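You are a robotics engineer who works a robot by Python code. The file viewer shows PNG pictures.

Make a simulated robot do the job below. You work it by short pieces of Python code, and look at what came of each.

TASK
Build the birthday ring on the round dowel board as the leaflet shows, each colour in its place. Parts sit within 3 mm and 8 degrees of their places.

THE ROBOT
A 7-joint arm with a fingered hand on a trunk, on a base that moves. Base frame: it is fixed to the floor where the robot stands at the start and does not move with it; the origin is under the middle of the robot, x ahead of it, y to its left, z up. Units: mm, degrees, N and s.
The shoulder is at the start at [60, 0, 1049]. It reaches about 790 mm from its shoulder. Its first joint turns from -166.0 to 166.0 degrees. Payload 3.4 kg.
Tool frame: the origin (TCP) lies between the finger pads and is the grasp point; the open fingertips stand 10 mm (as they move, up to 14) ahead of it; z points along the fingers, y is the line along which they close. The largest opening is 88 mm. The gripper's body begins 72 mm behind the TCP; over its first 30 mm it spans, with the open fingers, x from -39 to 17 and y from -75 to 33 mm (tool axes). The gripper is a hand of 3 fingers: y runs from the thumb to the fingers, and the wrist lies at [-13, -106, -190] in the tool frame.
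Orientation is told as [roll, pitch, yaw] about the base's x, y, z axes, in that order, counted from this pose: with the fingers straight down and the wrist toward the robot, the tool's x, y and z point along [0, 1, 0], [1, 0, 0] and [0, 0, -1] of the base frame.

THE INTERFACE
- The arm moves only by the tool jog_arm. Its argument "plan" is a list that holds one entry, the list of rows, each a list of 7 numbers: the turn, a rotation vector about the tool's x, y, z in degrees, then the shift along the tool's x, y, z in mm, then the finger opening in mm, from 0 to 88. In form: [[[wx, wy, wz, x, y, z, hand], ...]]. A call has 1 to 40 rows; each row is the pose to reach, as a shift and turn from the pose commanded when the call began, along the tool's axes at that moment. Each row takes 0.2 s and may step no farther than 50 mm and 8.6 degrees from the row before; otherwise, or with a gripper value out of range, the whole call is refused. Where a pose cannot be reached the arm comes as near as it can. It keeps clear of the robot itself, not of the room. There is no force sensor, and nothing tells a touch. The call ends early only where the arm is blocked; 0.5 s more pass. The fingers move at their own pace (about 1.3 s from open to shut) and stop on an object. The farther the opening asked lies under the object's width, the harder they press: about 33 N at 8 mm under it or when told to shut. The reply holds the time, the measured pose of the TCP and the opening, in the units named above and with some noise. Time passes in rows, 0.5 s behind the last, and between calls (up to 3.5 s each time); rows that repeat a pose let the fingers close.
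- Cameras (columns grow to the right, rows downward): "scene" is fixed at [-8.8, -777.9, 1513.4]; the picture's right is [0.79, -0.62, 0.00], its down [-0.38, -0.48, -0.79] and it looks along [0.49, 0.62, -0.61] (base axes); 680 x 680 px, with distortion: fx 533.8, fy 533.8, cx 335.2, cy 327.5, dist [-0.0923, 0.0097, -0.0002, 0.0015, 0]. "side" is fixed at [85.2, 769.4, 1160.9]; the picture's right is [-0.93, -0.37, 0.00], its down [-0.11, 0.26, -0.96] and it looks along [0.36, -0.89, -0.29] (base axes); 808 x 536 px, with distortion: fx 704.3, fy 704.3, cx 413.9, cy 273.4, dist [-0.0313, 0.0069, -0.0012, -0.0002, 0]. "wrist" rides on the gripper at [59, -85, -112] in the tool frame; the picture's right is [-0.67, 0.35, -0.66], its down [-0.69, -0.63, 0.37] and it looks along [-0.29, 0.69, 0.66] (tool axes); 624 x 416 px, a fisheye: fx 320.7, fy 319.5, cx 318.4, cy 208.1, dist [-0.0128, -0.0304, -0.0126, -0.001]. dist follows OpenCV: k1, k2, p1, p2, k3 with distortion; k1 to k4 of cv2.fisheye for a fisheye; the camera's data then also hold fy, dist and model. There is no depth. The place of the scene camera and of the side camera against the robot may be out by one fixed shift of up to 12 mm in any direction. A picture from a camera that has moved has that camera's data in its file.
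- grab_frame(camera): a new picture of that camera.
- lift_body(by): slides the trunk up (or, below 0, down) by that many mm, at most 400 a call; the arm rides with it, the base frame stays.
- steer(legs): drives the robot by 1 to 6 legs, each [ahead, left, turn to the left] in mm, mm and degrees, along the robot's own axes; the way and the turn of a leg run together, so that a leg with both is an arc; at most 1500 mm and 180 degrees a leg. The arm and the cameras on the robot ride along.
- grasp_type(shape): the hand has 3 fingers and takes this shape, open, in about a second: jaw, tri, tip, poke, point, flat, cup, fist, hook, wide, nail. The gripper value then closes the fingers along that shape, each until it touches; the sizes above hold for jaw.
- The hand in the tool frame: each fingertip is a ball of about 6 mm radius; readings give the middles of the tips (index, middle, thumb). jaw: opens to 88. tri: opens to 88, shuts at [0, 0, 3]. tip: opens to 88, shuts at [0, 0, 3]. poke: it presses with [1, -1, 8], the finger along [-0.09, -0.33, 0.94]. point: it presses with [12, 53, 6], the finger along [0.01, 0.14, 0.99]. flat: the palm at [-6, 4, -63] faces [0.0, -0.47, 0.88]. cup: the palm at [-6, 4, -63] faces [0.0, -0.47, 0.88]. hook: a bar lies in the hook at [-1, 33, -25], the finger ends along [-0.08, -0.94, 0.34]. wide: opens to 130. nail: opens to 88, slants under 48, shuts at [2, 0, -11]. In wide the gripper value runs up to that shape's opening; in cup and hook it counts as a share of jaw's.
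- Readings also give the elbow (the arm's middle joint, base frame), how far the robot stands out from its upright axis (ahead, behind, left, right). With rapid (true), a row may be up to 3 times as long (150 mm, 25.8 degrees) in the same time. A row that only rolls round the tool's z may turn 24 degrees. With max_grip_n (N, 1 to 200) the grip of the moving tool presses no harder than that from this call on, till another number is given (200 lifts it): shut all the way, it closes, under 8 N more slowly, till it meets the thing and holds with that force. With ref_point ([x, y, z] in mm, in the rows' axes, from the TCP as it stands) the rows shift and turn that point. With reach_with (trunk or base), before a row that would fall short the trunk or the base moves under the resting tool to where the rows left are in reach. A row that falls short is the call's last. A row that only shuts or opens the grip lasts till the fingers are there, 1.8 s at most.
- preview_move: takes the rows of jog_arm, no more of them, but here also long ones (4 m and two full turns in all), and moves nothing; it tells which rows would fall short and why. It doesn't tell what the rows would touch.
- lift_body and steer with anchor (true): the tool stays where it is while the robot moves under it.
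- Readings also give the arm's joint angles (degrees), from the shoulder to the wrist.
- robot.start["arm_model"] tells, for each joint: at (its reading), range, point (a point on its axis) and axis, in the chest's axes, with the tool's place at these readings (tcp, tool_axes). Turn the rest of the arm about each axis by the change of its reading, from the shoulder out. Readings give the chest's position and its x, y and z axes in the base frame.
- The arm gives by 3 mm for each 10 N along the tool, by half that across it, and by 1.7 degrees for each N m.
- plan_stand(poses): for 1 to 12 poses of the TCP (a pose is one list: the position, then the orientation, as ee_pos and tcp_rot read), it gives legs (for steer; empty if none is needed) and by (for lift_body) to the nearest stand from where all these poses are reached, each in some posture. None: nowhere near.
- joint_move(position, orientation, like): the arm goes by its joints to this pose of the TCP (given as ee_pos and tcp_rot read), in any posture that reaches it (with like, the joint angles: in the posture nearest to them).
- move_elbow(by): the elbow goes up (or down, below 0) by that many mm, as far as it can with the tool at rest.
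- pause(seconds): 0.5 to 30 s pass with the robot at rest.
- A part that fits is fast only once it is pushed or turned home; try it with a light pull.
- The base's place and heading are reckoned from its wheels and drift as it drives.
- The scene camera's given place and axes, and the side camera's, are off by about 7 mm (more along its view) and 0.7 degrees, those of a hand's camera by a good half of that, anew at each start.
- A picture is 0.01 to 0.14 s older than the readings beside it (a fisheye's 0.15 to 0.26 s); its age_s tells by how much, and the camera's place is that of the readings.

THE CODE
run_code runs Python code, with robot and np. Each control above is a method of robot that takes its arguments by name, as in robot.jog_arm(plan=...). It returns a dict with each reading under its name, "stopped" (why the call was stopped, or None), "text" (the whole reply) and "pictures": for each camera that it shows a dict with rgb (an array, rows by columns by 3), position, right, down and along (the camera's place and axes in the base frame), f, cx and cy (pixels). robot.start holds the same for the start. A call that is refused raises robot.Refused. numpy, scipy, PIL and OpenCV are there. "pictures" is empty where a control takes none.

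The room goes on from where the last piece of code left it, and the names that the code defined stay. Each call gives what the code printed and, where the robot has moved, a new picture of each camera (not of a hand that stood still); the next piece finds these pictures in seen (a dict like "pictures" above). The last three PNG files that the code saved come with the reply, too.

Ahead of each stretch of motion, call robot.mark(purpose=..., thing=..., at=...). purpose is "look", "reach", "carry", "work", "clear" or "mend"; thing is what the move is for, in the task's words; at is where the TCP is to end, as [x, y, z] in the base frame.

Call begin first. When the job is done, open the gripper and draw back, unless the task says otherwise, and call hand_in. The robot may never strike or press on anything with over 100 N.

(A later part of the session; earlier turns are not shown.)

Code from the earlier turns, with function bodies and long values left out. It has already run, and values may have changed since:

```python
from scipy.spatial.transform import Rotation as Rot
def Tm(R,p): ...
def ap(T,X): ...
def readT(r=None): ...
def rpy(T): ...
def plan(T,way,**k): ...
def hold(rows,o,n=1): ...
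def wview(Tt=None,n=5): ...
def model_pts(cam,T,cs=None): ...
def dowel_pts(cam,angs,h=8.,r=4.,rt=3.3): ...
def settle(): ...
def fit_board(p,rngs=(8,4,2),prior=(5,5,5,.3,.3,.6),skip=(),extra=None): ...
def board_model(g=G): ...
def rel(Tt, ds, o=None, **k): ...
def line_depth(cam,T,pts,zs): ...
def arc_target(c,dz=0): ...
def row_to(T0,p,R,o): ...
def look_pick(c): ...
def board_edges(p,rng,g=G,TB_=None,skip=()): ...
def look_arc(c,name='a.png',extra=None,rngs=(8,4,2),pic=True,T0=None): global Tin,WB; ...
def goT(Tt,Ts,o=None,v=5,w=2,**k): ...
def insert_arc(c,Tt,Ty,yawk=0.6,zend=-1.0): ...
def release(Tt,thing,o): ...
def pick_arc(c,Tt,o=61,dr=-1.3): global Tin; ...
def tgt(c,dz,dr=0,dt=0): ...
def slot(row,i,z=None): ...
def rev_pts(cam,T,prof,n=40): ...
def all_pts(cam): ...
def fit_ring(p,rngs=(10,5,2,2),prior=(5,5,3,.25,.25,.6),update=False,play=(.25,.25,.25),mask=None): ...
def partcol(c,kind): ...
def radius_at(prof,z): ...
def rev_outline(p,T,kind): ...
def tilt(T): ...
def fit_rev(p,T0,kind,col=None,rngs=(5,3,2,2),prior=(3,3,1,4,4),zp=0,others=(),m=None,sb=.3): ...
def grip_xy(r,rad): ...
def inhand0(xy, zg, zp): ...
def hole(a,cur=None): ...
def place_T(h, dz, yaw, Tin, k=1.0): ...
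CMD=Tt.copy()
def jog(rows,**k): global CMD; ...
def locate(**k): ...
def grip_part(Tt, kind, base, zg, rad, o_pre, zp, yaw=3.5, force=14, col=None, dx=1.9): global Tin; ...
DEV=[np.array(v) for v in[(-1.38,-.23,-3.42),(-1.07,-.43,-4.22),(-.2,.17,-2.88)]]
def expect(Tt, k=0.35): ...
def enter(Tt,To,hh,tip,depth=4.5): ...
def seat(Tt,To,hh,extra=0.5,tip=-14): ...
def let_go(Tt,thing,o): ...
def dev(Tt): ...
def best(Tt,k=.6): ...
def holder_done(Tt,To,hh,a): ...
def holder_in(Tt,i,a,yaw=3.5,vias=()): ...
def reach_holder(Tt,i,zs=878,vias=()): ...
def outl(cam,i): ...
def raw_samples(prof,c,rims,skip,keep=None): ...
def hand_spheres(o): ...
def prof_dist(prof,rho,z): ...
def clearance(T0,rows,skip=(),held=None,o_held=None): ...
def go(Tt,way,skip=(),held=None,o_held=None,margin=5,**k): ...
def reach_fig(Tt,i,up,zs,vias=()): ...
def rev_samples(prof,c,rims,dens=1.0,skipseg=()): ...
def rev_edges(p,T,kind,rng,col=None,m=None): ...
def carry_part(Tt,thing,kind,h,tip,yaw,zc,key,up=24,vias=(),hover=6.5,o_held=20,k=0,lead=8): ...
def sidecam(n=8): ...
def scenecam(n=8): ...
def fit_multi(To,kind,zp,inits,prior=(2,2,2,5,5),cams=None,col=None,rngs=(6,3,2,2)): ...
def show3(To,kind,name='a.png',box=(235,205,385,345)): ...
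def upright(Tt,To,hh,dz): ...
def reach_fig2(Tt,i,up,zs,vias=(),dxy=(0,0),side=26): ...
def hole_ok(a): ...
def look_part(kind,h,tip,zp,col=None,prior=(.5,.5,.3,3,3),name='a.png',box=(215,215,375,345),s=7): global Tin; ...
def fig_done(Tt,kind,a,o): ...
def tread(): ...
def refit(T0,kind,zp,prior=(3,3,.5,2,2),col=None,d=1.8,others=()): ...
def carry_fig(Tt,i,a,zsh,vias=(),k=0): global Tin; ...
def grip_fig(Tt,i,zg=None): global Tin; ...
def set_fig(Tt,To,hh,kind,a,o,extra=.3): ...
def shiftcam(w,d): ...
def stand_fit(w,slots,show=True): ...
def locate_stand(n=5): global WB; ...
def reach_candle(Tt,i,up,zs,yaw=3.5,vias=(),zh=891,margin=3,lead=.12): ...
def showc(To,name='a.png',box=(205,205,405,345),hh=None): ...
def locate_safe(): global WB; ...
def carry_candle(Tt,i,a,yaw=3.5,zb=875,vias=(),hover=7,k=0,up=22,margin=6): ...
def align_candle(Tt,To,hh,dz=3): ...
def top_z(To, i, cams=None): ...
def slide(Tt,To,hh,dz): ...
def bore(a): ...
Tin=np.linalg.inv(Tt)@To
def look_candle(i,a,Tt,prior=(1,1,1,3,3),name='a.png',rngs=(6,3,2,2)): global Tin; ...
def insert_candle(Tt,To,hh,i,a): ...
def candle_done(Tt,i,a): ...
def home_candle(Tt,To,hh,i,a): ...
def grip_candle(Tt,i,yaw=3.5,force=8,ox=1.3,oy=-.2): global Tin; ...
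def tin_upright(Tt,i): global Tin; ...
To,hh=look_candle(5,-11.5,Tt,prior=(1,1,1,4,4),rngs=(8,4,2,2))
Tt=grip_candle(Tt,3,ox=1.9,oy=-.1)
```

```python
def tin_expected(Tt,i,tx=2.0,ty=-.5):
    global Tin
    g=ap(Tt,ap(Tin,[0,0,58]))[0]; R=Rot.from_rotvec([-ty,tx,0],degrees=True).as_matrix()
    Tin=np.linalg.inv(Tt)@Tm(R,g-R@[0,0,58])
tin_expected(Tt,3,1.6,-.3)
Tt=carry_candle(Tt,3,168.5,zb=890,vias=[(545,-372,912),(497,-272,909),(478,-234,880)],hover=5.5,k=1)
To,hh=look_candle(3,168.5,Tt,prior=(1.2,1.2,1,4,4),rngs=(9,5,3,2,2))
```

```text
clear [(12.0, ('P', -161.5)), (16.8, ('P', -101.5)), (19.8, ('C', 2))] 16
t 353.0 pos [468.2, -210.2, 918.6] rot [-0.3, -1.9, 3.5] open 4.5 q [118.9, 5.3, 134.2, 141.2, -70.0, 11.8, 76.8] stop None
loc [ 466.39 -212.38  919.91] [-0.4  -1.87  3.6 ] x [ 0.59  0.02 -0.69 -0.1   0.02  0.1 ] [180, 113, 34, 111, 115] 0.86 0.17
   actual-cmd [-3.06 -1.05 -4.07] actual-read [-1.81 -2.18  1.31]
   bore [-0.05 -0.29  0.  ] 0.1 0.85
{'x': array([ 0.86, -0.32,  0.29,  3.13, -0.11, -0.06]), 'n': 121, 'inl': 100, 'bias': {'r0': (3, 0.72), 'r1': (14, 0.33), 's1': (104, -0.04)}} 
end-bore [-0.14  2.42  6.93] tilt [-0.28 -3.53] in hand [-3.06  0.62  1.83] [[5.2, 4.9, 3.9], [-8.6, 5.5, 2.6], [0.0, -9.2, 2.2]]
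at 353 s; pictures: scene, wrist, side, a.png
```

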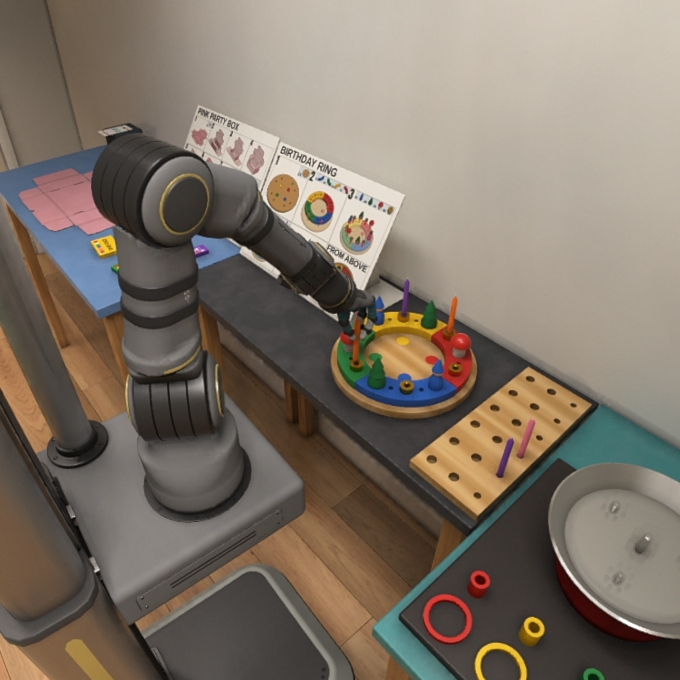

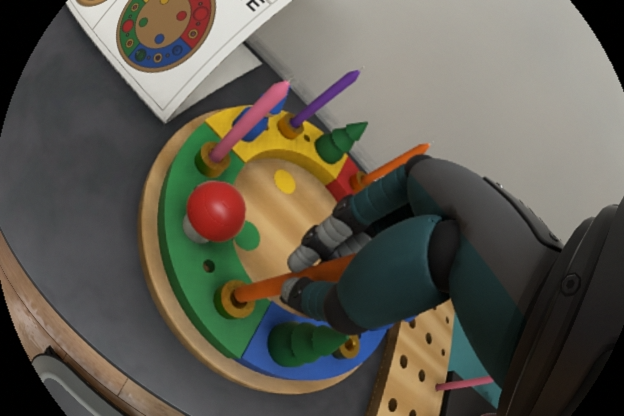

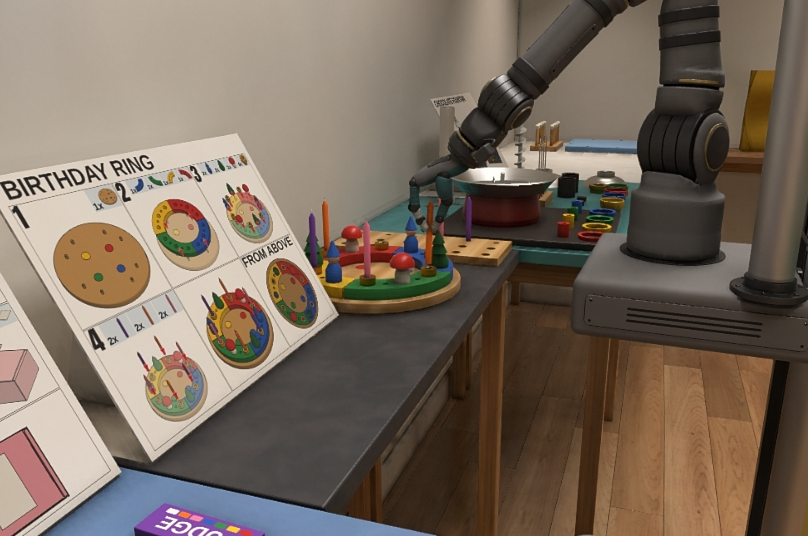

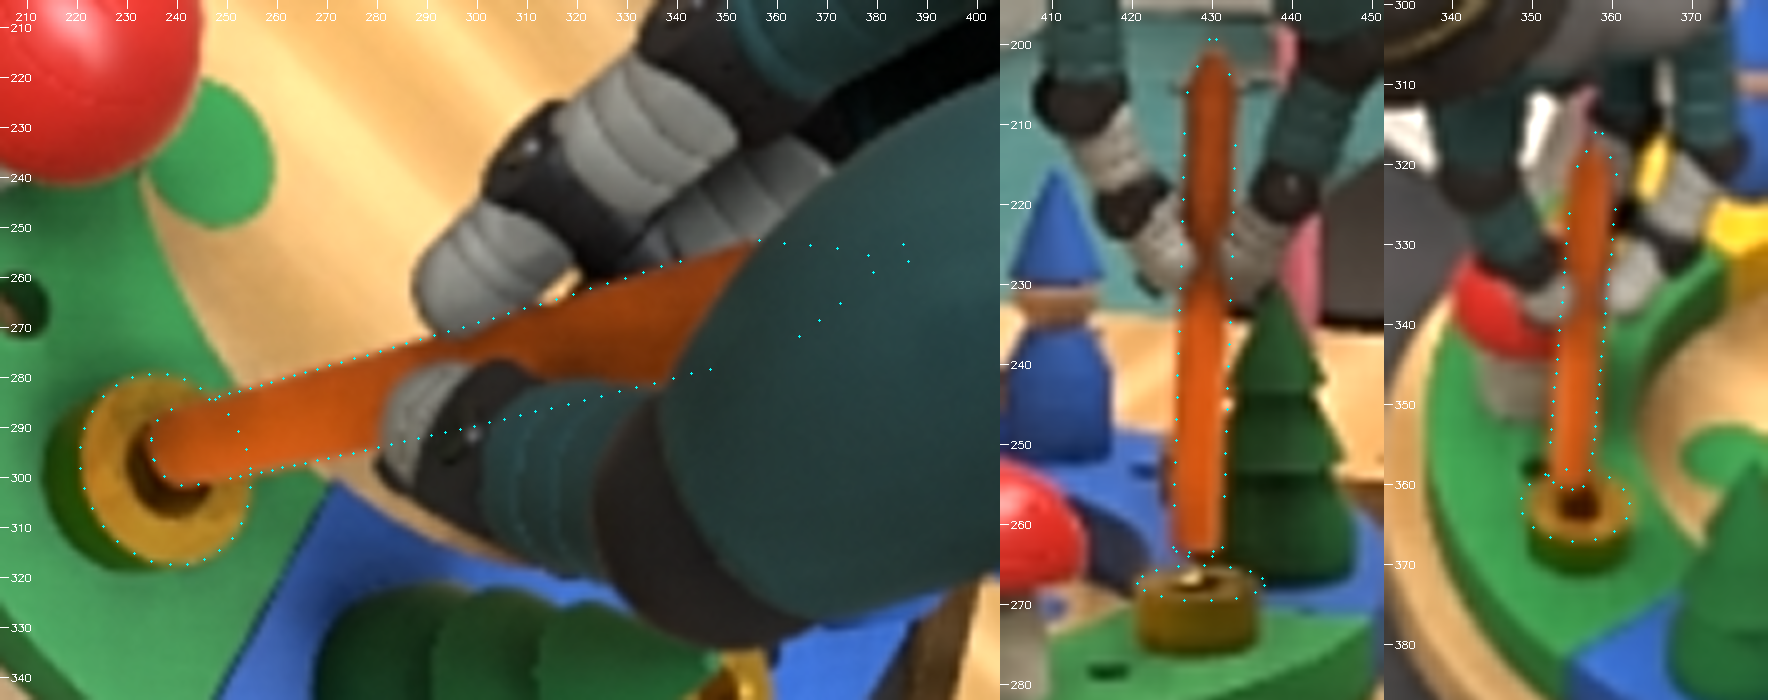

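```python
Tt=align_candle(Tt,To,hh,2.6)
To,hh=look_candle(3,168.5,Tt,prior=(1,1,.5,3,3),name='b.png')
```

```text
t 354.4 pos [469.6, -208.9, 914.3] rot [-4.2, -1.0, 3.6] open 4.5 q [117.3, 2.8, 135.0, 139.9, -68.8, 15.0, 76.4] stop None
loc [ 467.14 -210.45  916.15] [-4.34 -1.    3.65] x [-0.16  0.55 -0.35 -0.14 -0.01  0.04] [173, 116, 36, 103, 116] 0.86 0.17
   actual-cmd [-2.35 -0.3  -3.3 ] actual-read [-2.56 -1.65  1.65]
   bore [ 0.07 -0.18  0.  ] 0.14 0.85
{'x': array([-0.07, -0.03, -0.21, -0.19, -0.27, -0.12]), 'n': 120, 'inl': 96, 'bias': {'r0': (3, 0.98), 'r1': (14, 0.55), 's1': (103, -0.03)}} 
end-bore [ 0.03 -0.3   3.06] tilt [0.06 0.64] in hand [-3.07  0.54  2.04] [[5.2, 4.9, 3.9], [-8.6, 5.5, 2.6], [0.0, -9.2, 2.2]]
at 355 s; pictures: scene, wrist, side, b.png
```

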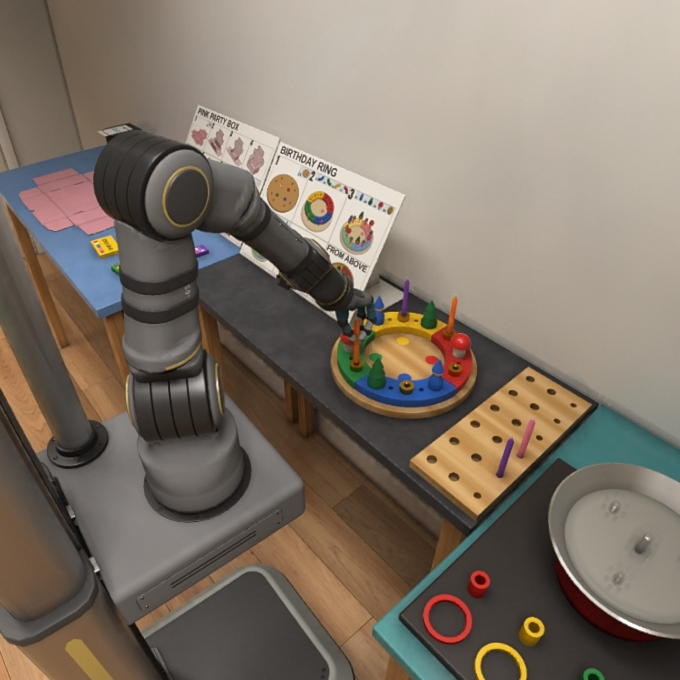

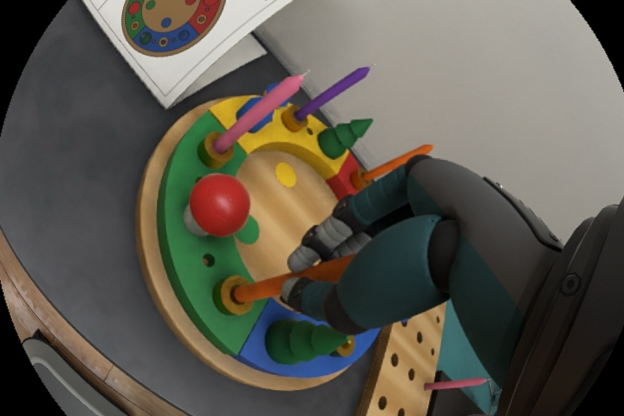

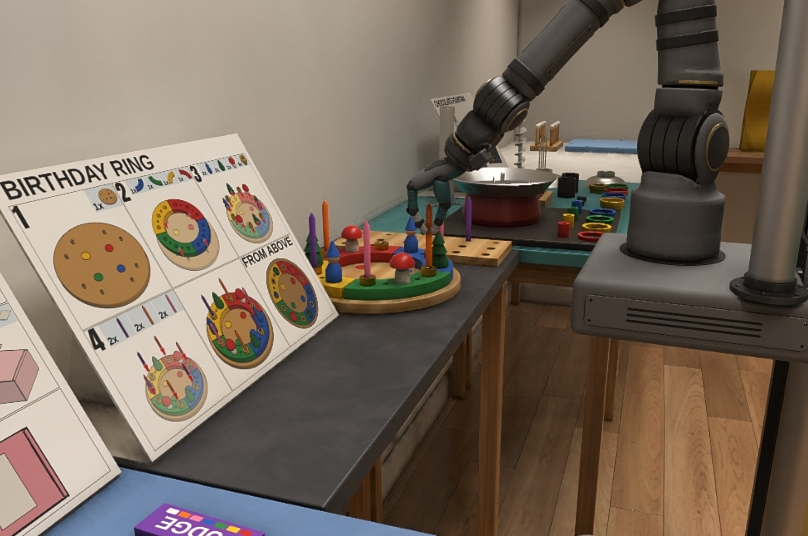

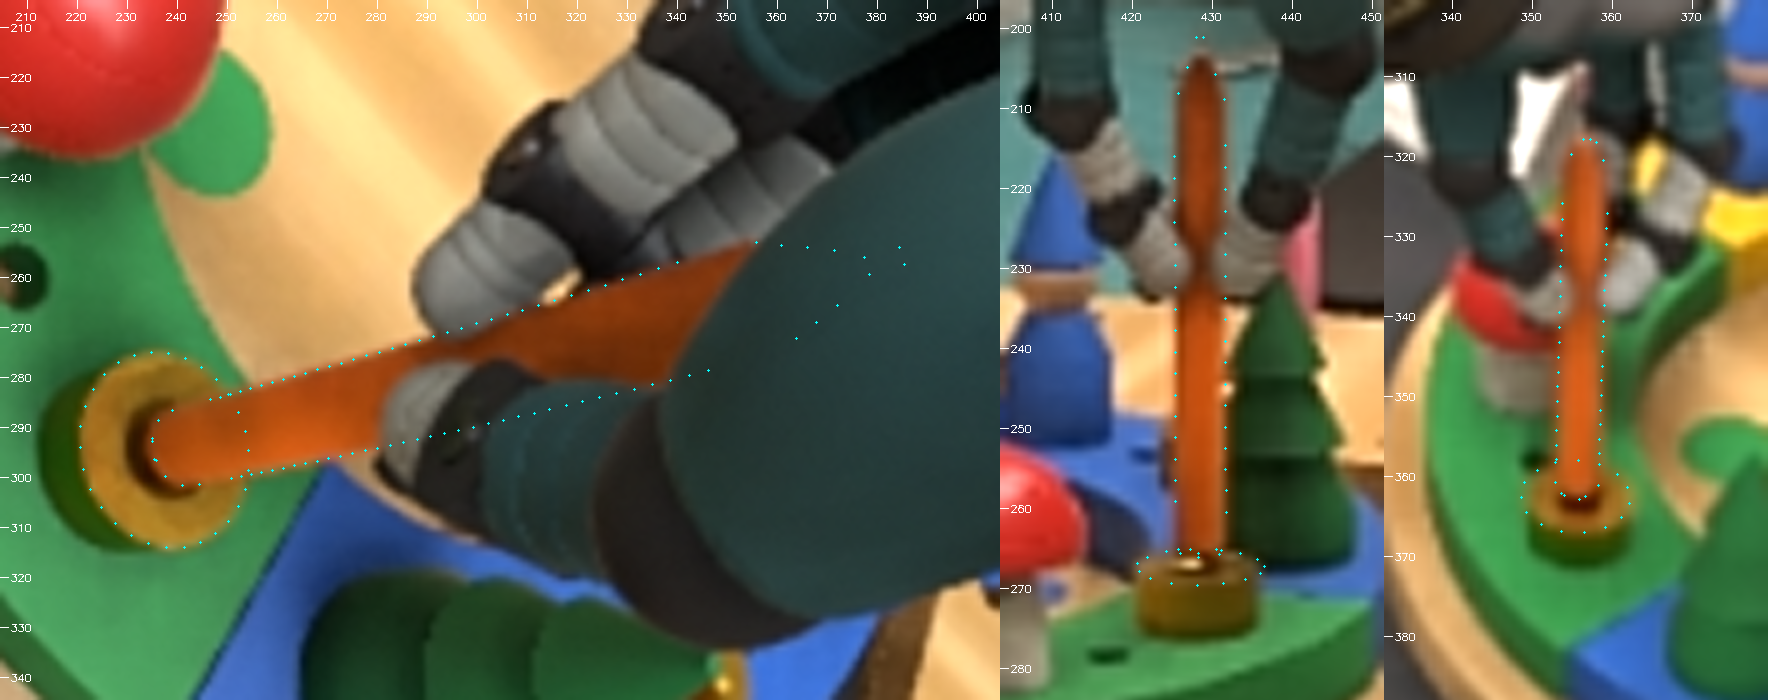

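```python
def insert_candle(Tt,To,hh,i,a,depth=4.2):
    e=To[:3,3]-hh+expect(Tt); d=-e*[1,1,0]; z=-e[2]-depth
    rel(Tt,[d*.95+[0,0,min(0,1.8-e[2])],d+[0,0,min(0,.3-e[2])],d+[0,0,-e[2]-depth*.55],d+[0,0,z]]); settle()
    Tt=locate_safe(); dz=Tt[2,3]-CMD[2,3]-np.mean(DEV[-8:],0)[2]
    To,hh=look_candle(i,a,Tt,prior=(.8,.8,.6,4,4),name='a.png',rngs=(8,4,2,2)); e=To[:3,3]-hh
    ok=e[2]<-2.3 and np.hypot(*(ap(To,[0,0,-e[2]])[0]-hh)[:2])<1.6 and np.hypot(*tilt(To))<3.5
    if ok: dev(Tt)
    return Tt,To,hh,ok
Tt,To,hh,ok=insert_candle(Tt,To,hh,3,168.5); print(ok)
if ok: Tt=home_candle(Tt,To,hh,3,168.5)
```

```text
t 356.0 pos [470.0, -208.7, 909.0] rot [-4.2, -1.0, 3.7] open 3.9 q [117.4, 1.5, 134.9, 140.2, -72.1, 13.7, 80.2] stop None
loc [ 466.79 -210.37  910.44] [-4.32 -1.01  3.67] x [-0.81  0.63 -0.46 -0.11 -0.11 -0.03] [174, 114, 34, 101, 114] 0.89 0.16
   actual-cmd [-2.59 -0.59 -1.92] actual-read [-3.21 -1.57  1.54]
   bore [ 0.06 -0.15  0.  ] 0.15 0.85
{'x': array([ 0.4 ,  0.18, -0.02, -0.76, -0.02, -0.09]), 'n': 109, 'inl': 95, 'bias': {'s1': (108, 0.01), 's2': (1, 0.1)}} 
end-bore [ 0.13 -0.83 -2.66] tilt [0.04 1.38] in hand [-2.91  0.96  2.06] [[5.5, 6.1, 3.1], [-8.6, 5.5, 2.6], [-1.4, -9.4, 1.5]]
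True
t 357.5 pos [468.0, -208.7, 898.9] rot [-4.2, -0.8, 3.7] open 3.9 q [117.3, -0.8, 134.6, 140.7, -78.4, 11.8, 87.6] stop None
loc [ 466.4  -210.74  901.33] [-4.2  -1.06  3.76] x [ 0.7   0.16  0.43  0.01 -0.16  0.06] [170, 112, 35, 86, 117] 0.9 0.16
   actual-cmd [-2.7  -0.31 -2.1 ] actual-read [-1.7  -2.04  2.43]
t 359.5 pos [468.1, -208.7, 899.0] rot [-4.2, -0.8, 3.7] open 32.3 q [117.3, -0.8, 134.6, 140.6, -78.4, 11.8, 87.5] stop None
loc [ 466.35 -210.63  901.33] [-4.23 -1.06  3.72] x [ 0.65  0.27  0.33 -0.01 -0.26  0.02] [187, 110, 29, 56, 117] 0.92 0.16
   actual-cmd [-2.75 -0.2  -2.09] actual-read [-1.75 -1.93  2.33]
   bore [-1.05 -0.3   0.  ] 0.09 0.88
standing [-0.08 -0.45  0.  ] [ 1.28 -1.04] {'x': array([ 0.05, -0.56, -0.  ,  1.04,  1.28, -0.07]), 'n': 130, 'inl': 126, 'bias': {'s1': (130, 0.02)}}
at 359 s; pictures: scene, wrist, side, a.png, c.png
```

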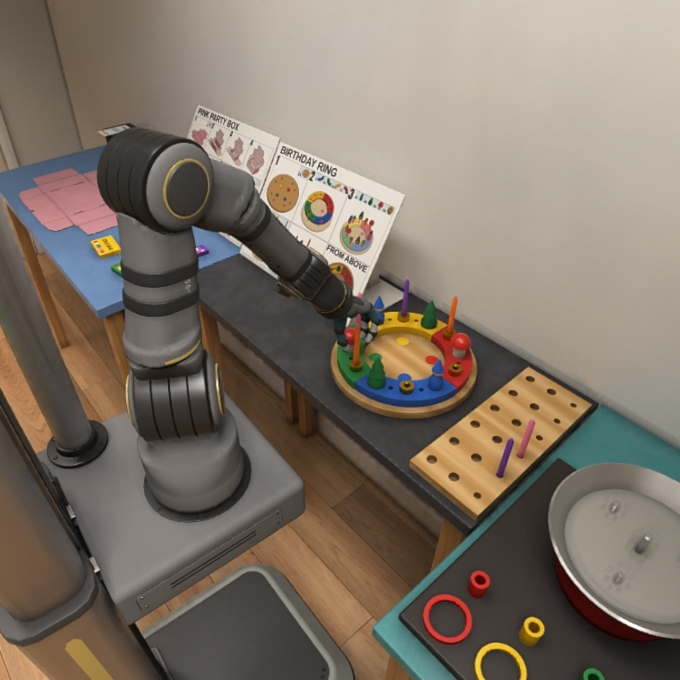

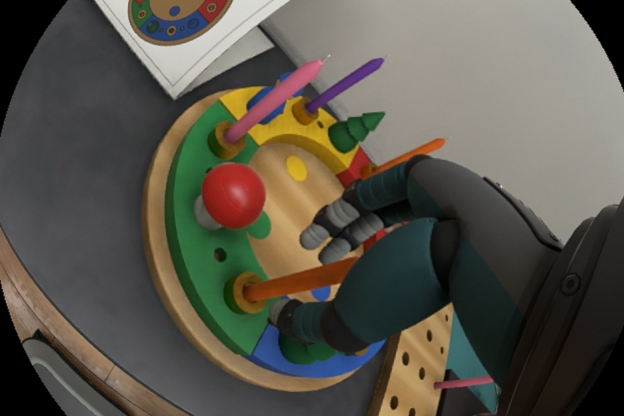

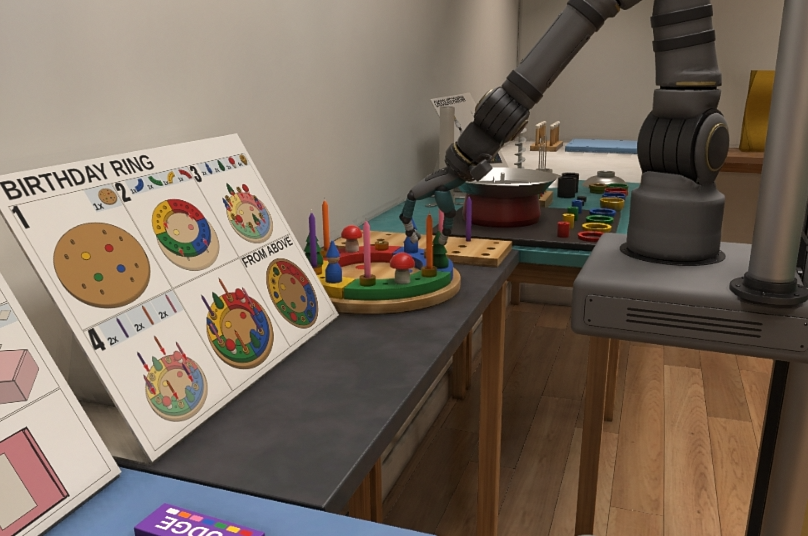

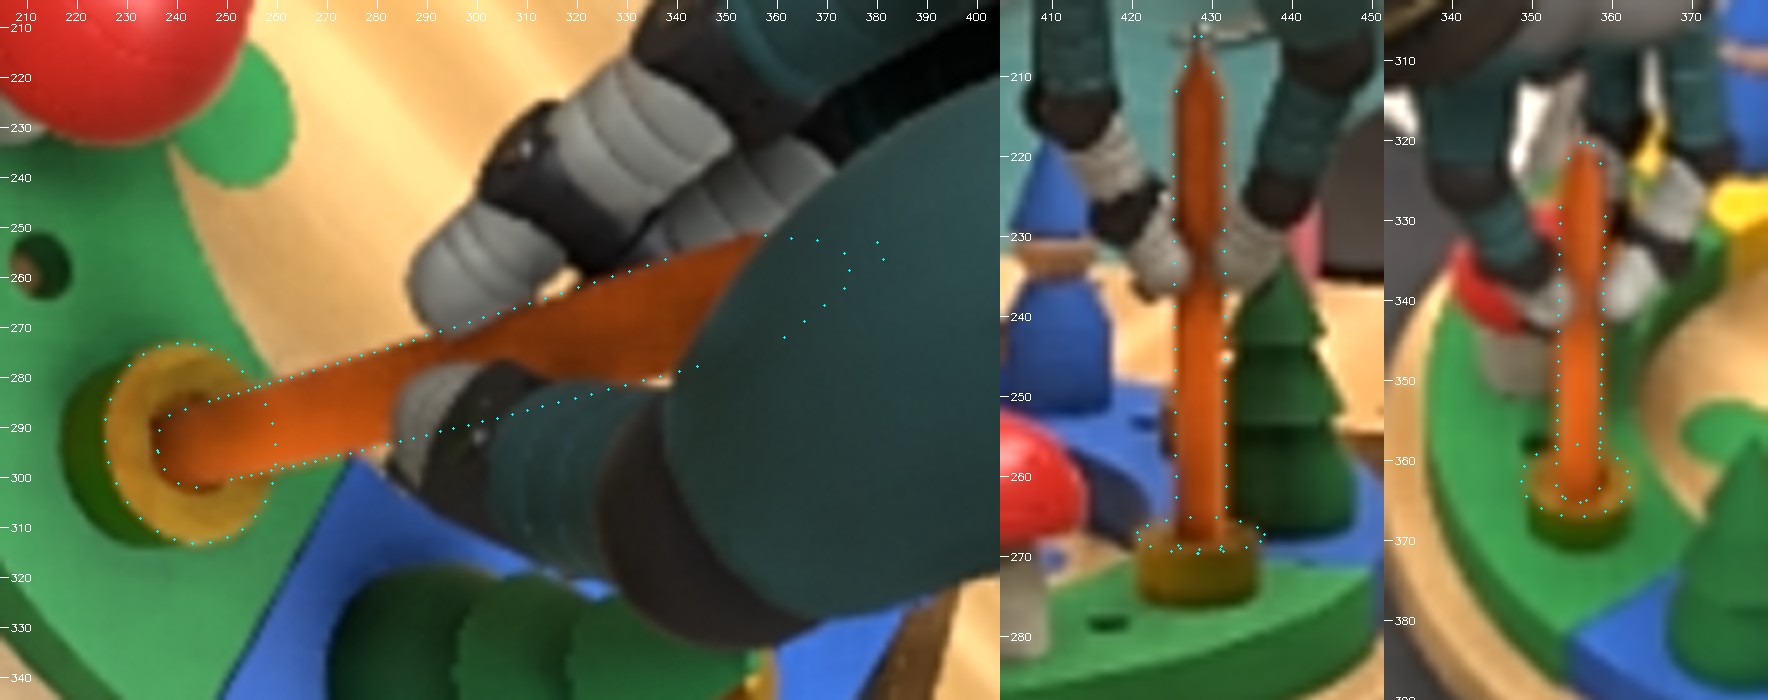

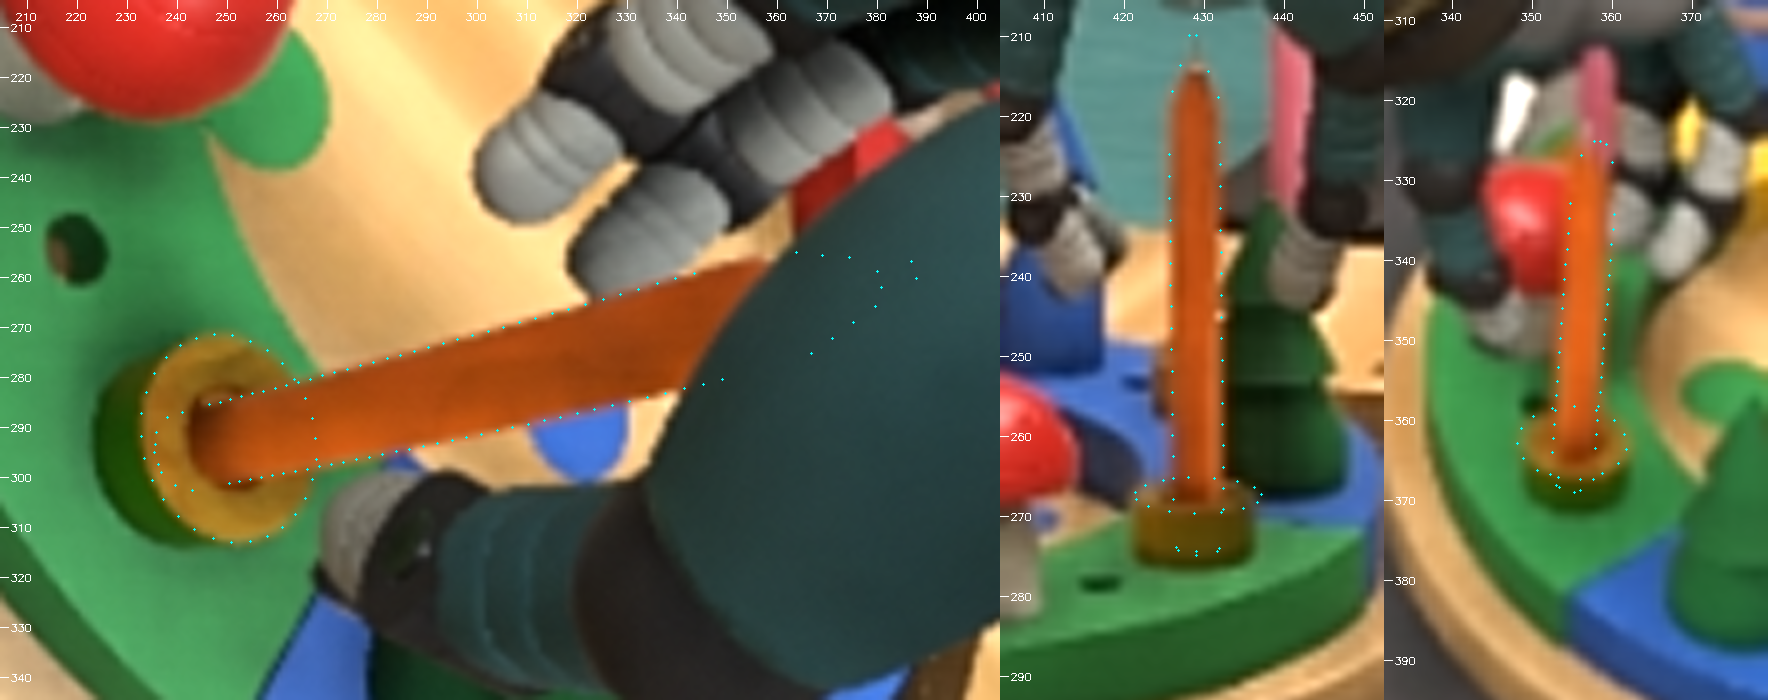

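```python
Tt=reach_candle(Tt,1,22,928,vias=[(480,-310,928),(496,-430,920)])
```

```text
clear [(9.8, ('K', 168.5)), (10.2, ('C', 1)), (17.1, ('C', 2))] 12
t 363.1 pos [507.1, -521.6, 888.7] rot [0.0, -0.2, 3.6] open 32.4 q [101.4, 57.9, 77.1, 111.9, -61.1, 30.9, -2.7] stop None
   stand fit [-0.44 -0.28  0.39] 12 0.2940520054480107
loc(stand) [ 504.46 -524.08  890.89] [ 0.  -0.2  3.6] actual-cmd [-1.74  1.34 -2.31]
{'x': array([ 0.24, -0.58,  0.05,  0.05,  0.01, -0.06]), 'n': 123, 'inl': 108, 'bias': {'s1': (111, 0.01), 's2': (12, 0.27)}}
at 364 s; pictures: scene, wrist, side, a.png
```

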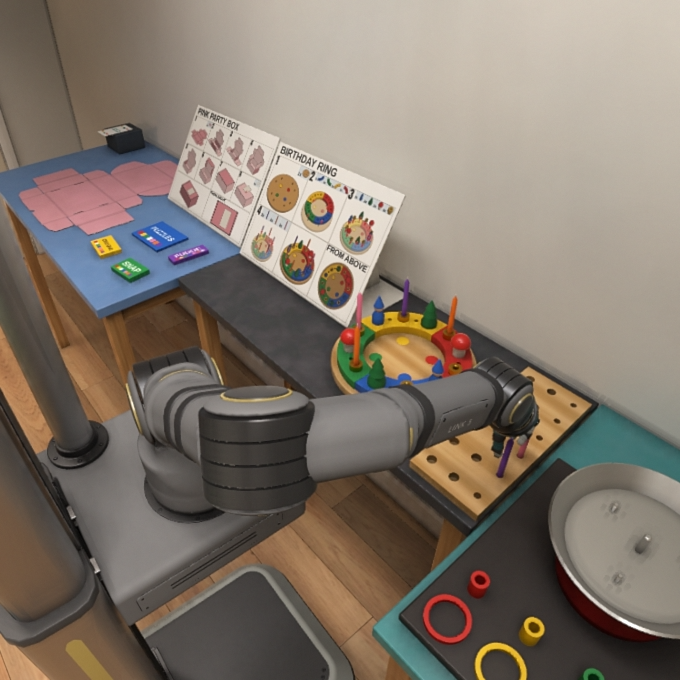

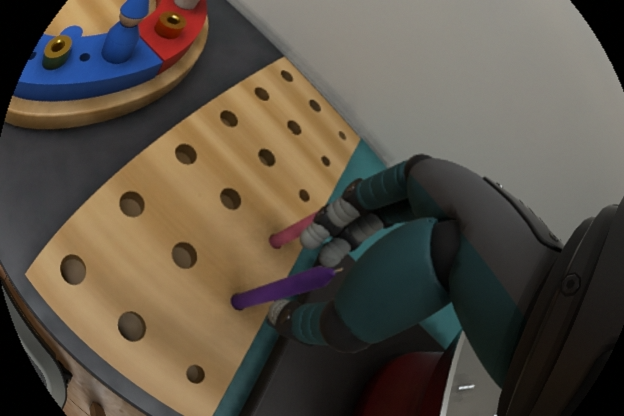

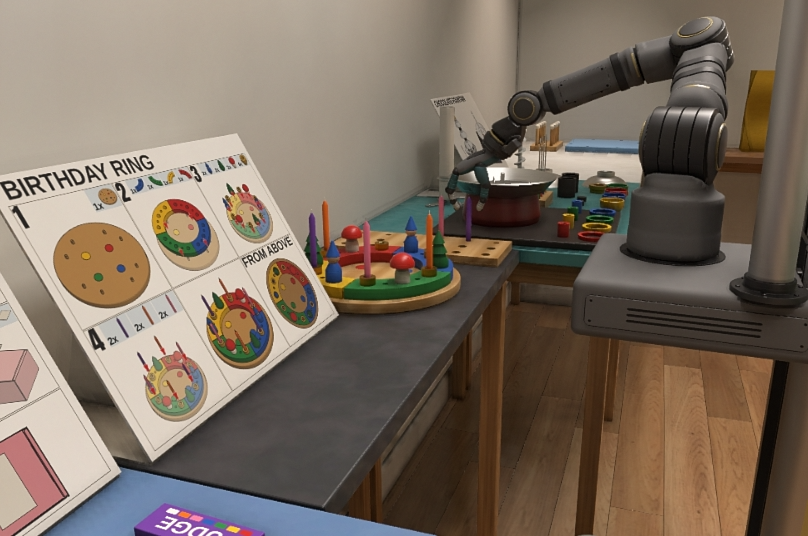

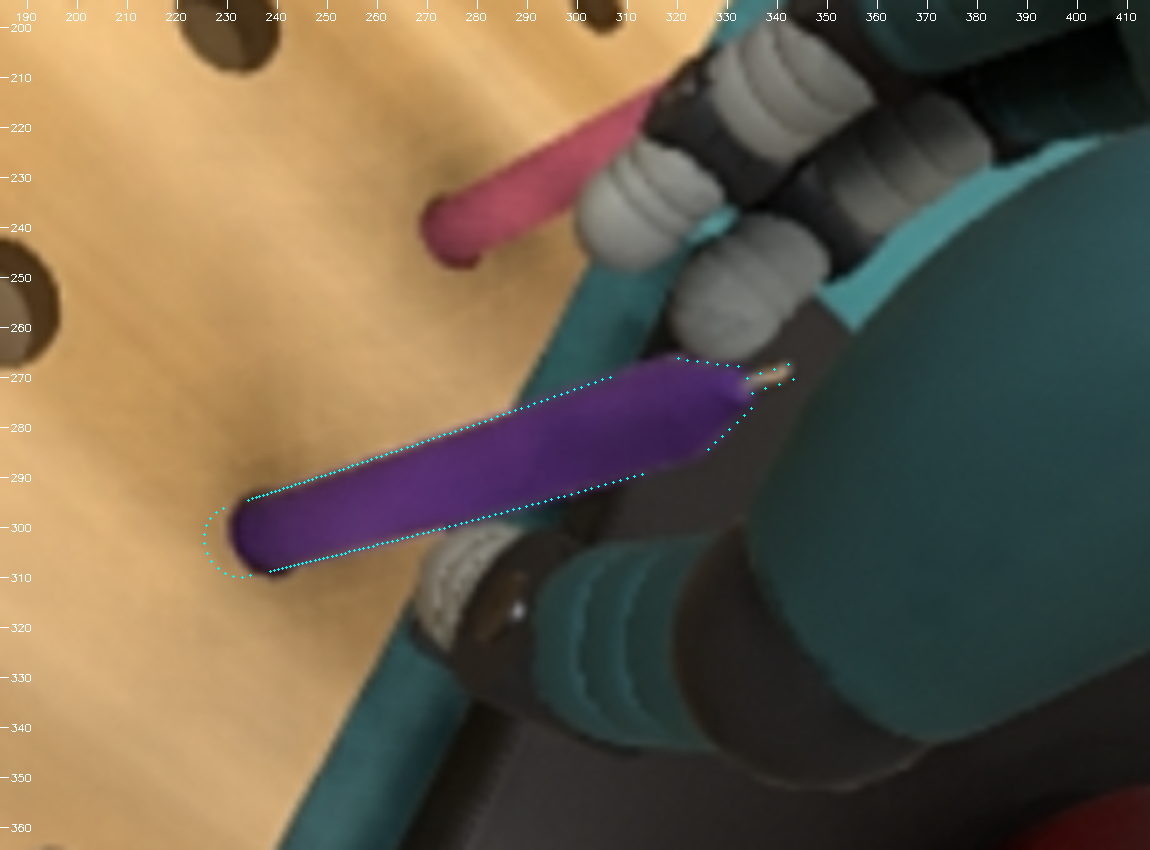

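```python
Tt=grip_candle(Tt,1,ox=1.9,oy=-.1)
```

```text
clear [(13.0, ('C', 2)), (160.2, ('P', -101.5)), (180.2, ('H', -71.5))]
t 366.4 pos [505.7, -523.6, 866.2] rot [0.0, -0.2, 3.6] open 2.6 q [99.7, 58.8, 73.1, 112.0, -63.2, 27.7, -2.0] stop None
   stand fit [0.1  0.01 0.39] 12 0.3188833841599834
loc(stand) [ 503.4  -525.79  868.59] [ 0.  -0.2  3.6] actual-cmd [-2.44  0.81 -3.3 ]
grip [[4.8, 1.9, 2.0], [-8.1, 9.4, 4.2], [1.2, -5.9, 1.8]] {'x': array([-0.17,  0.07,  0.01,  1.72,  1.83,  0.05]), 'n': 57, 'inl': 53, 'bias': {'s1': (57, 0.0)}} in hand [-3.9   2.13  0.69] tilt [ 1.83 -1.76]
at 366 s; pictures: scene, wrist, side, a.png
```

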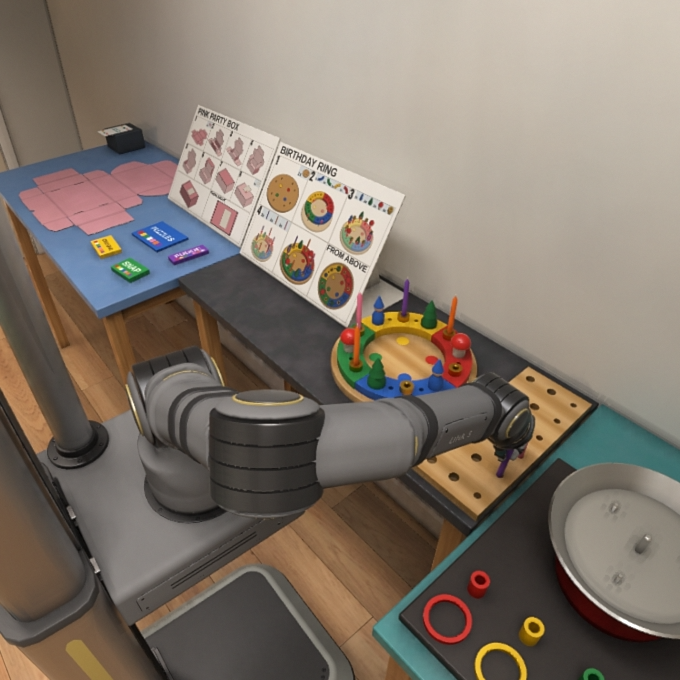

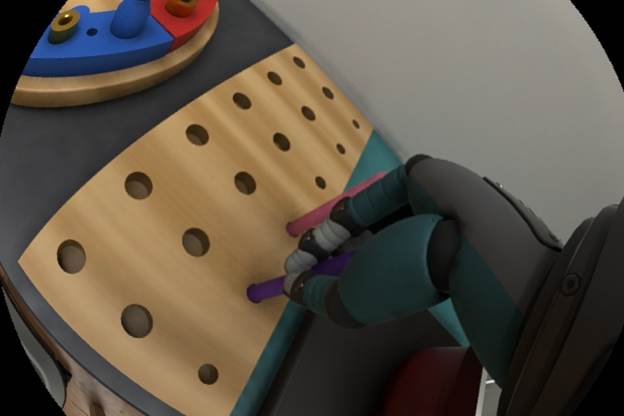

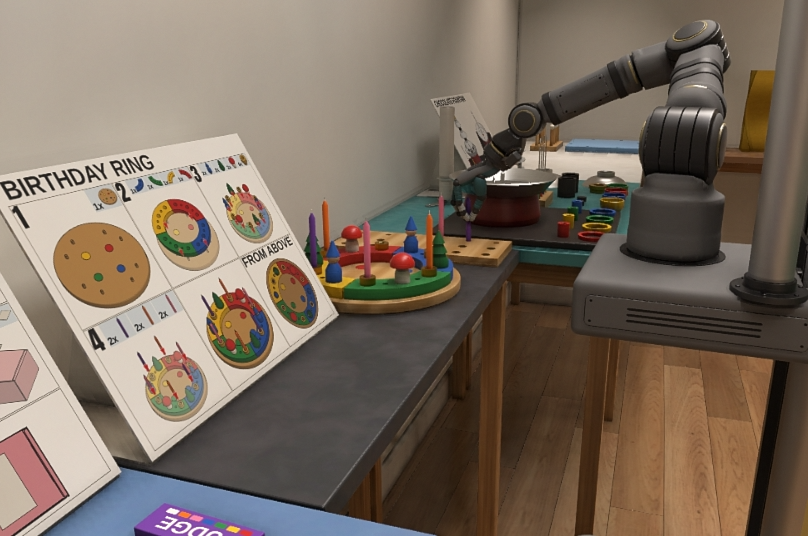

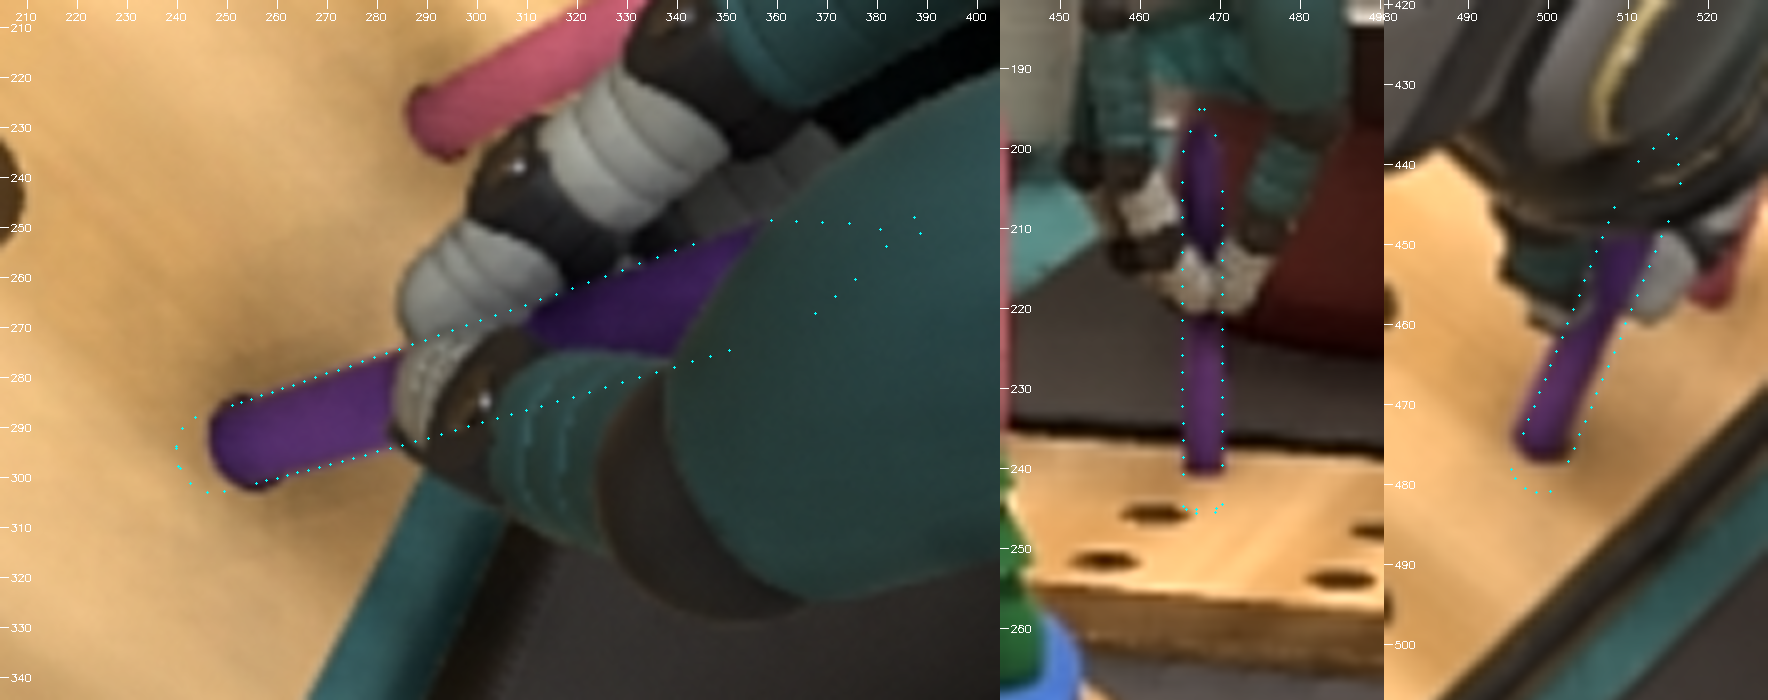

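```python
tin_expected(Tt,1,3.3,-3.0)
Tt=carry_candle(Tt,1,-131.5,zb=868,hover=5.5,k=1)
To,hh=look_candle(1,-131.5,Tt,prior=(1.5,1.5,1,4,4),rngs=(9,5,3,2,2))
```

```text
clear [(16.9, ('C', 2)), (31.4, ('P', -101.5)), (35.1, ('P', -161.5))] 12
t 369.9 pos [500.7, -309.4, 916.7] rot [-2.9, -2.9, 3.5] open 2.7 q [88.3, 8.2, 84.1, 136.8, -59.5, 4.7, 47.1] stop None
loc [ 499.11 -311.91  918.93] [-2.83 -2.81  3.4 ] x [ 0.81 -0.31  0.23  0.06  0.09 -0.1 ] [262, 125, 128, 125, 99] 0.93 0.15
   actual-cmd [-4.59 -1.89 -2.01] actual-read [-1.59 -2.51  2.23]
   bore [-0.91 -0.02  0.  ] 0.14 0.83
{'x': array([-0.04, -0.53, -0.45, -1.45,  0.8 ,  0.06]), 'n': 77, 'inl': 71, 'bias': {'r0': (4, 0.08), 'r1': (13, 0.05), 's1': (60, -0.04)}} 
end-bore [-1.58 -3.95  6.81] tilt [1.31 1.1 ] in hand [-4.44  2.08  1.17] [[5.3, 2.0, 2.4], [-9.9, 6.8, 2.2], [1.2, -5.9, 1.8]]
at 370 s; pictures: scene, wrist, side, a.png
```

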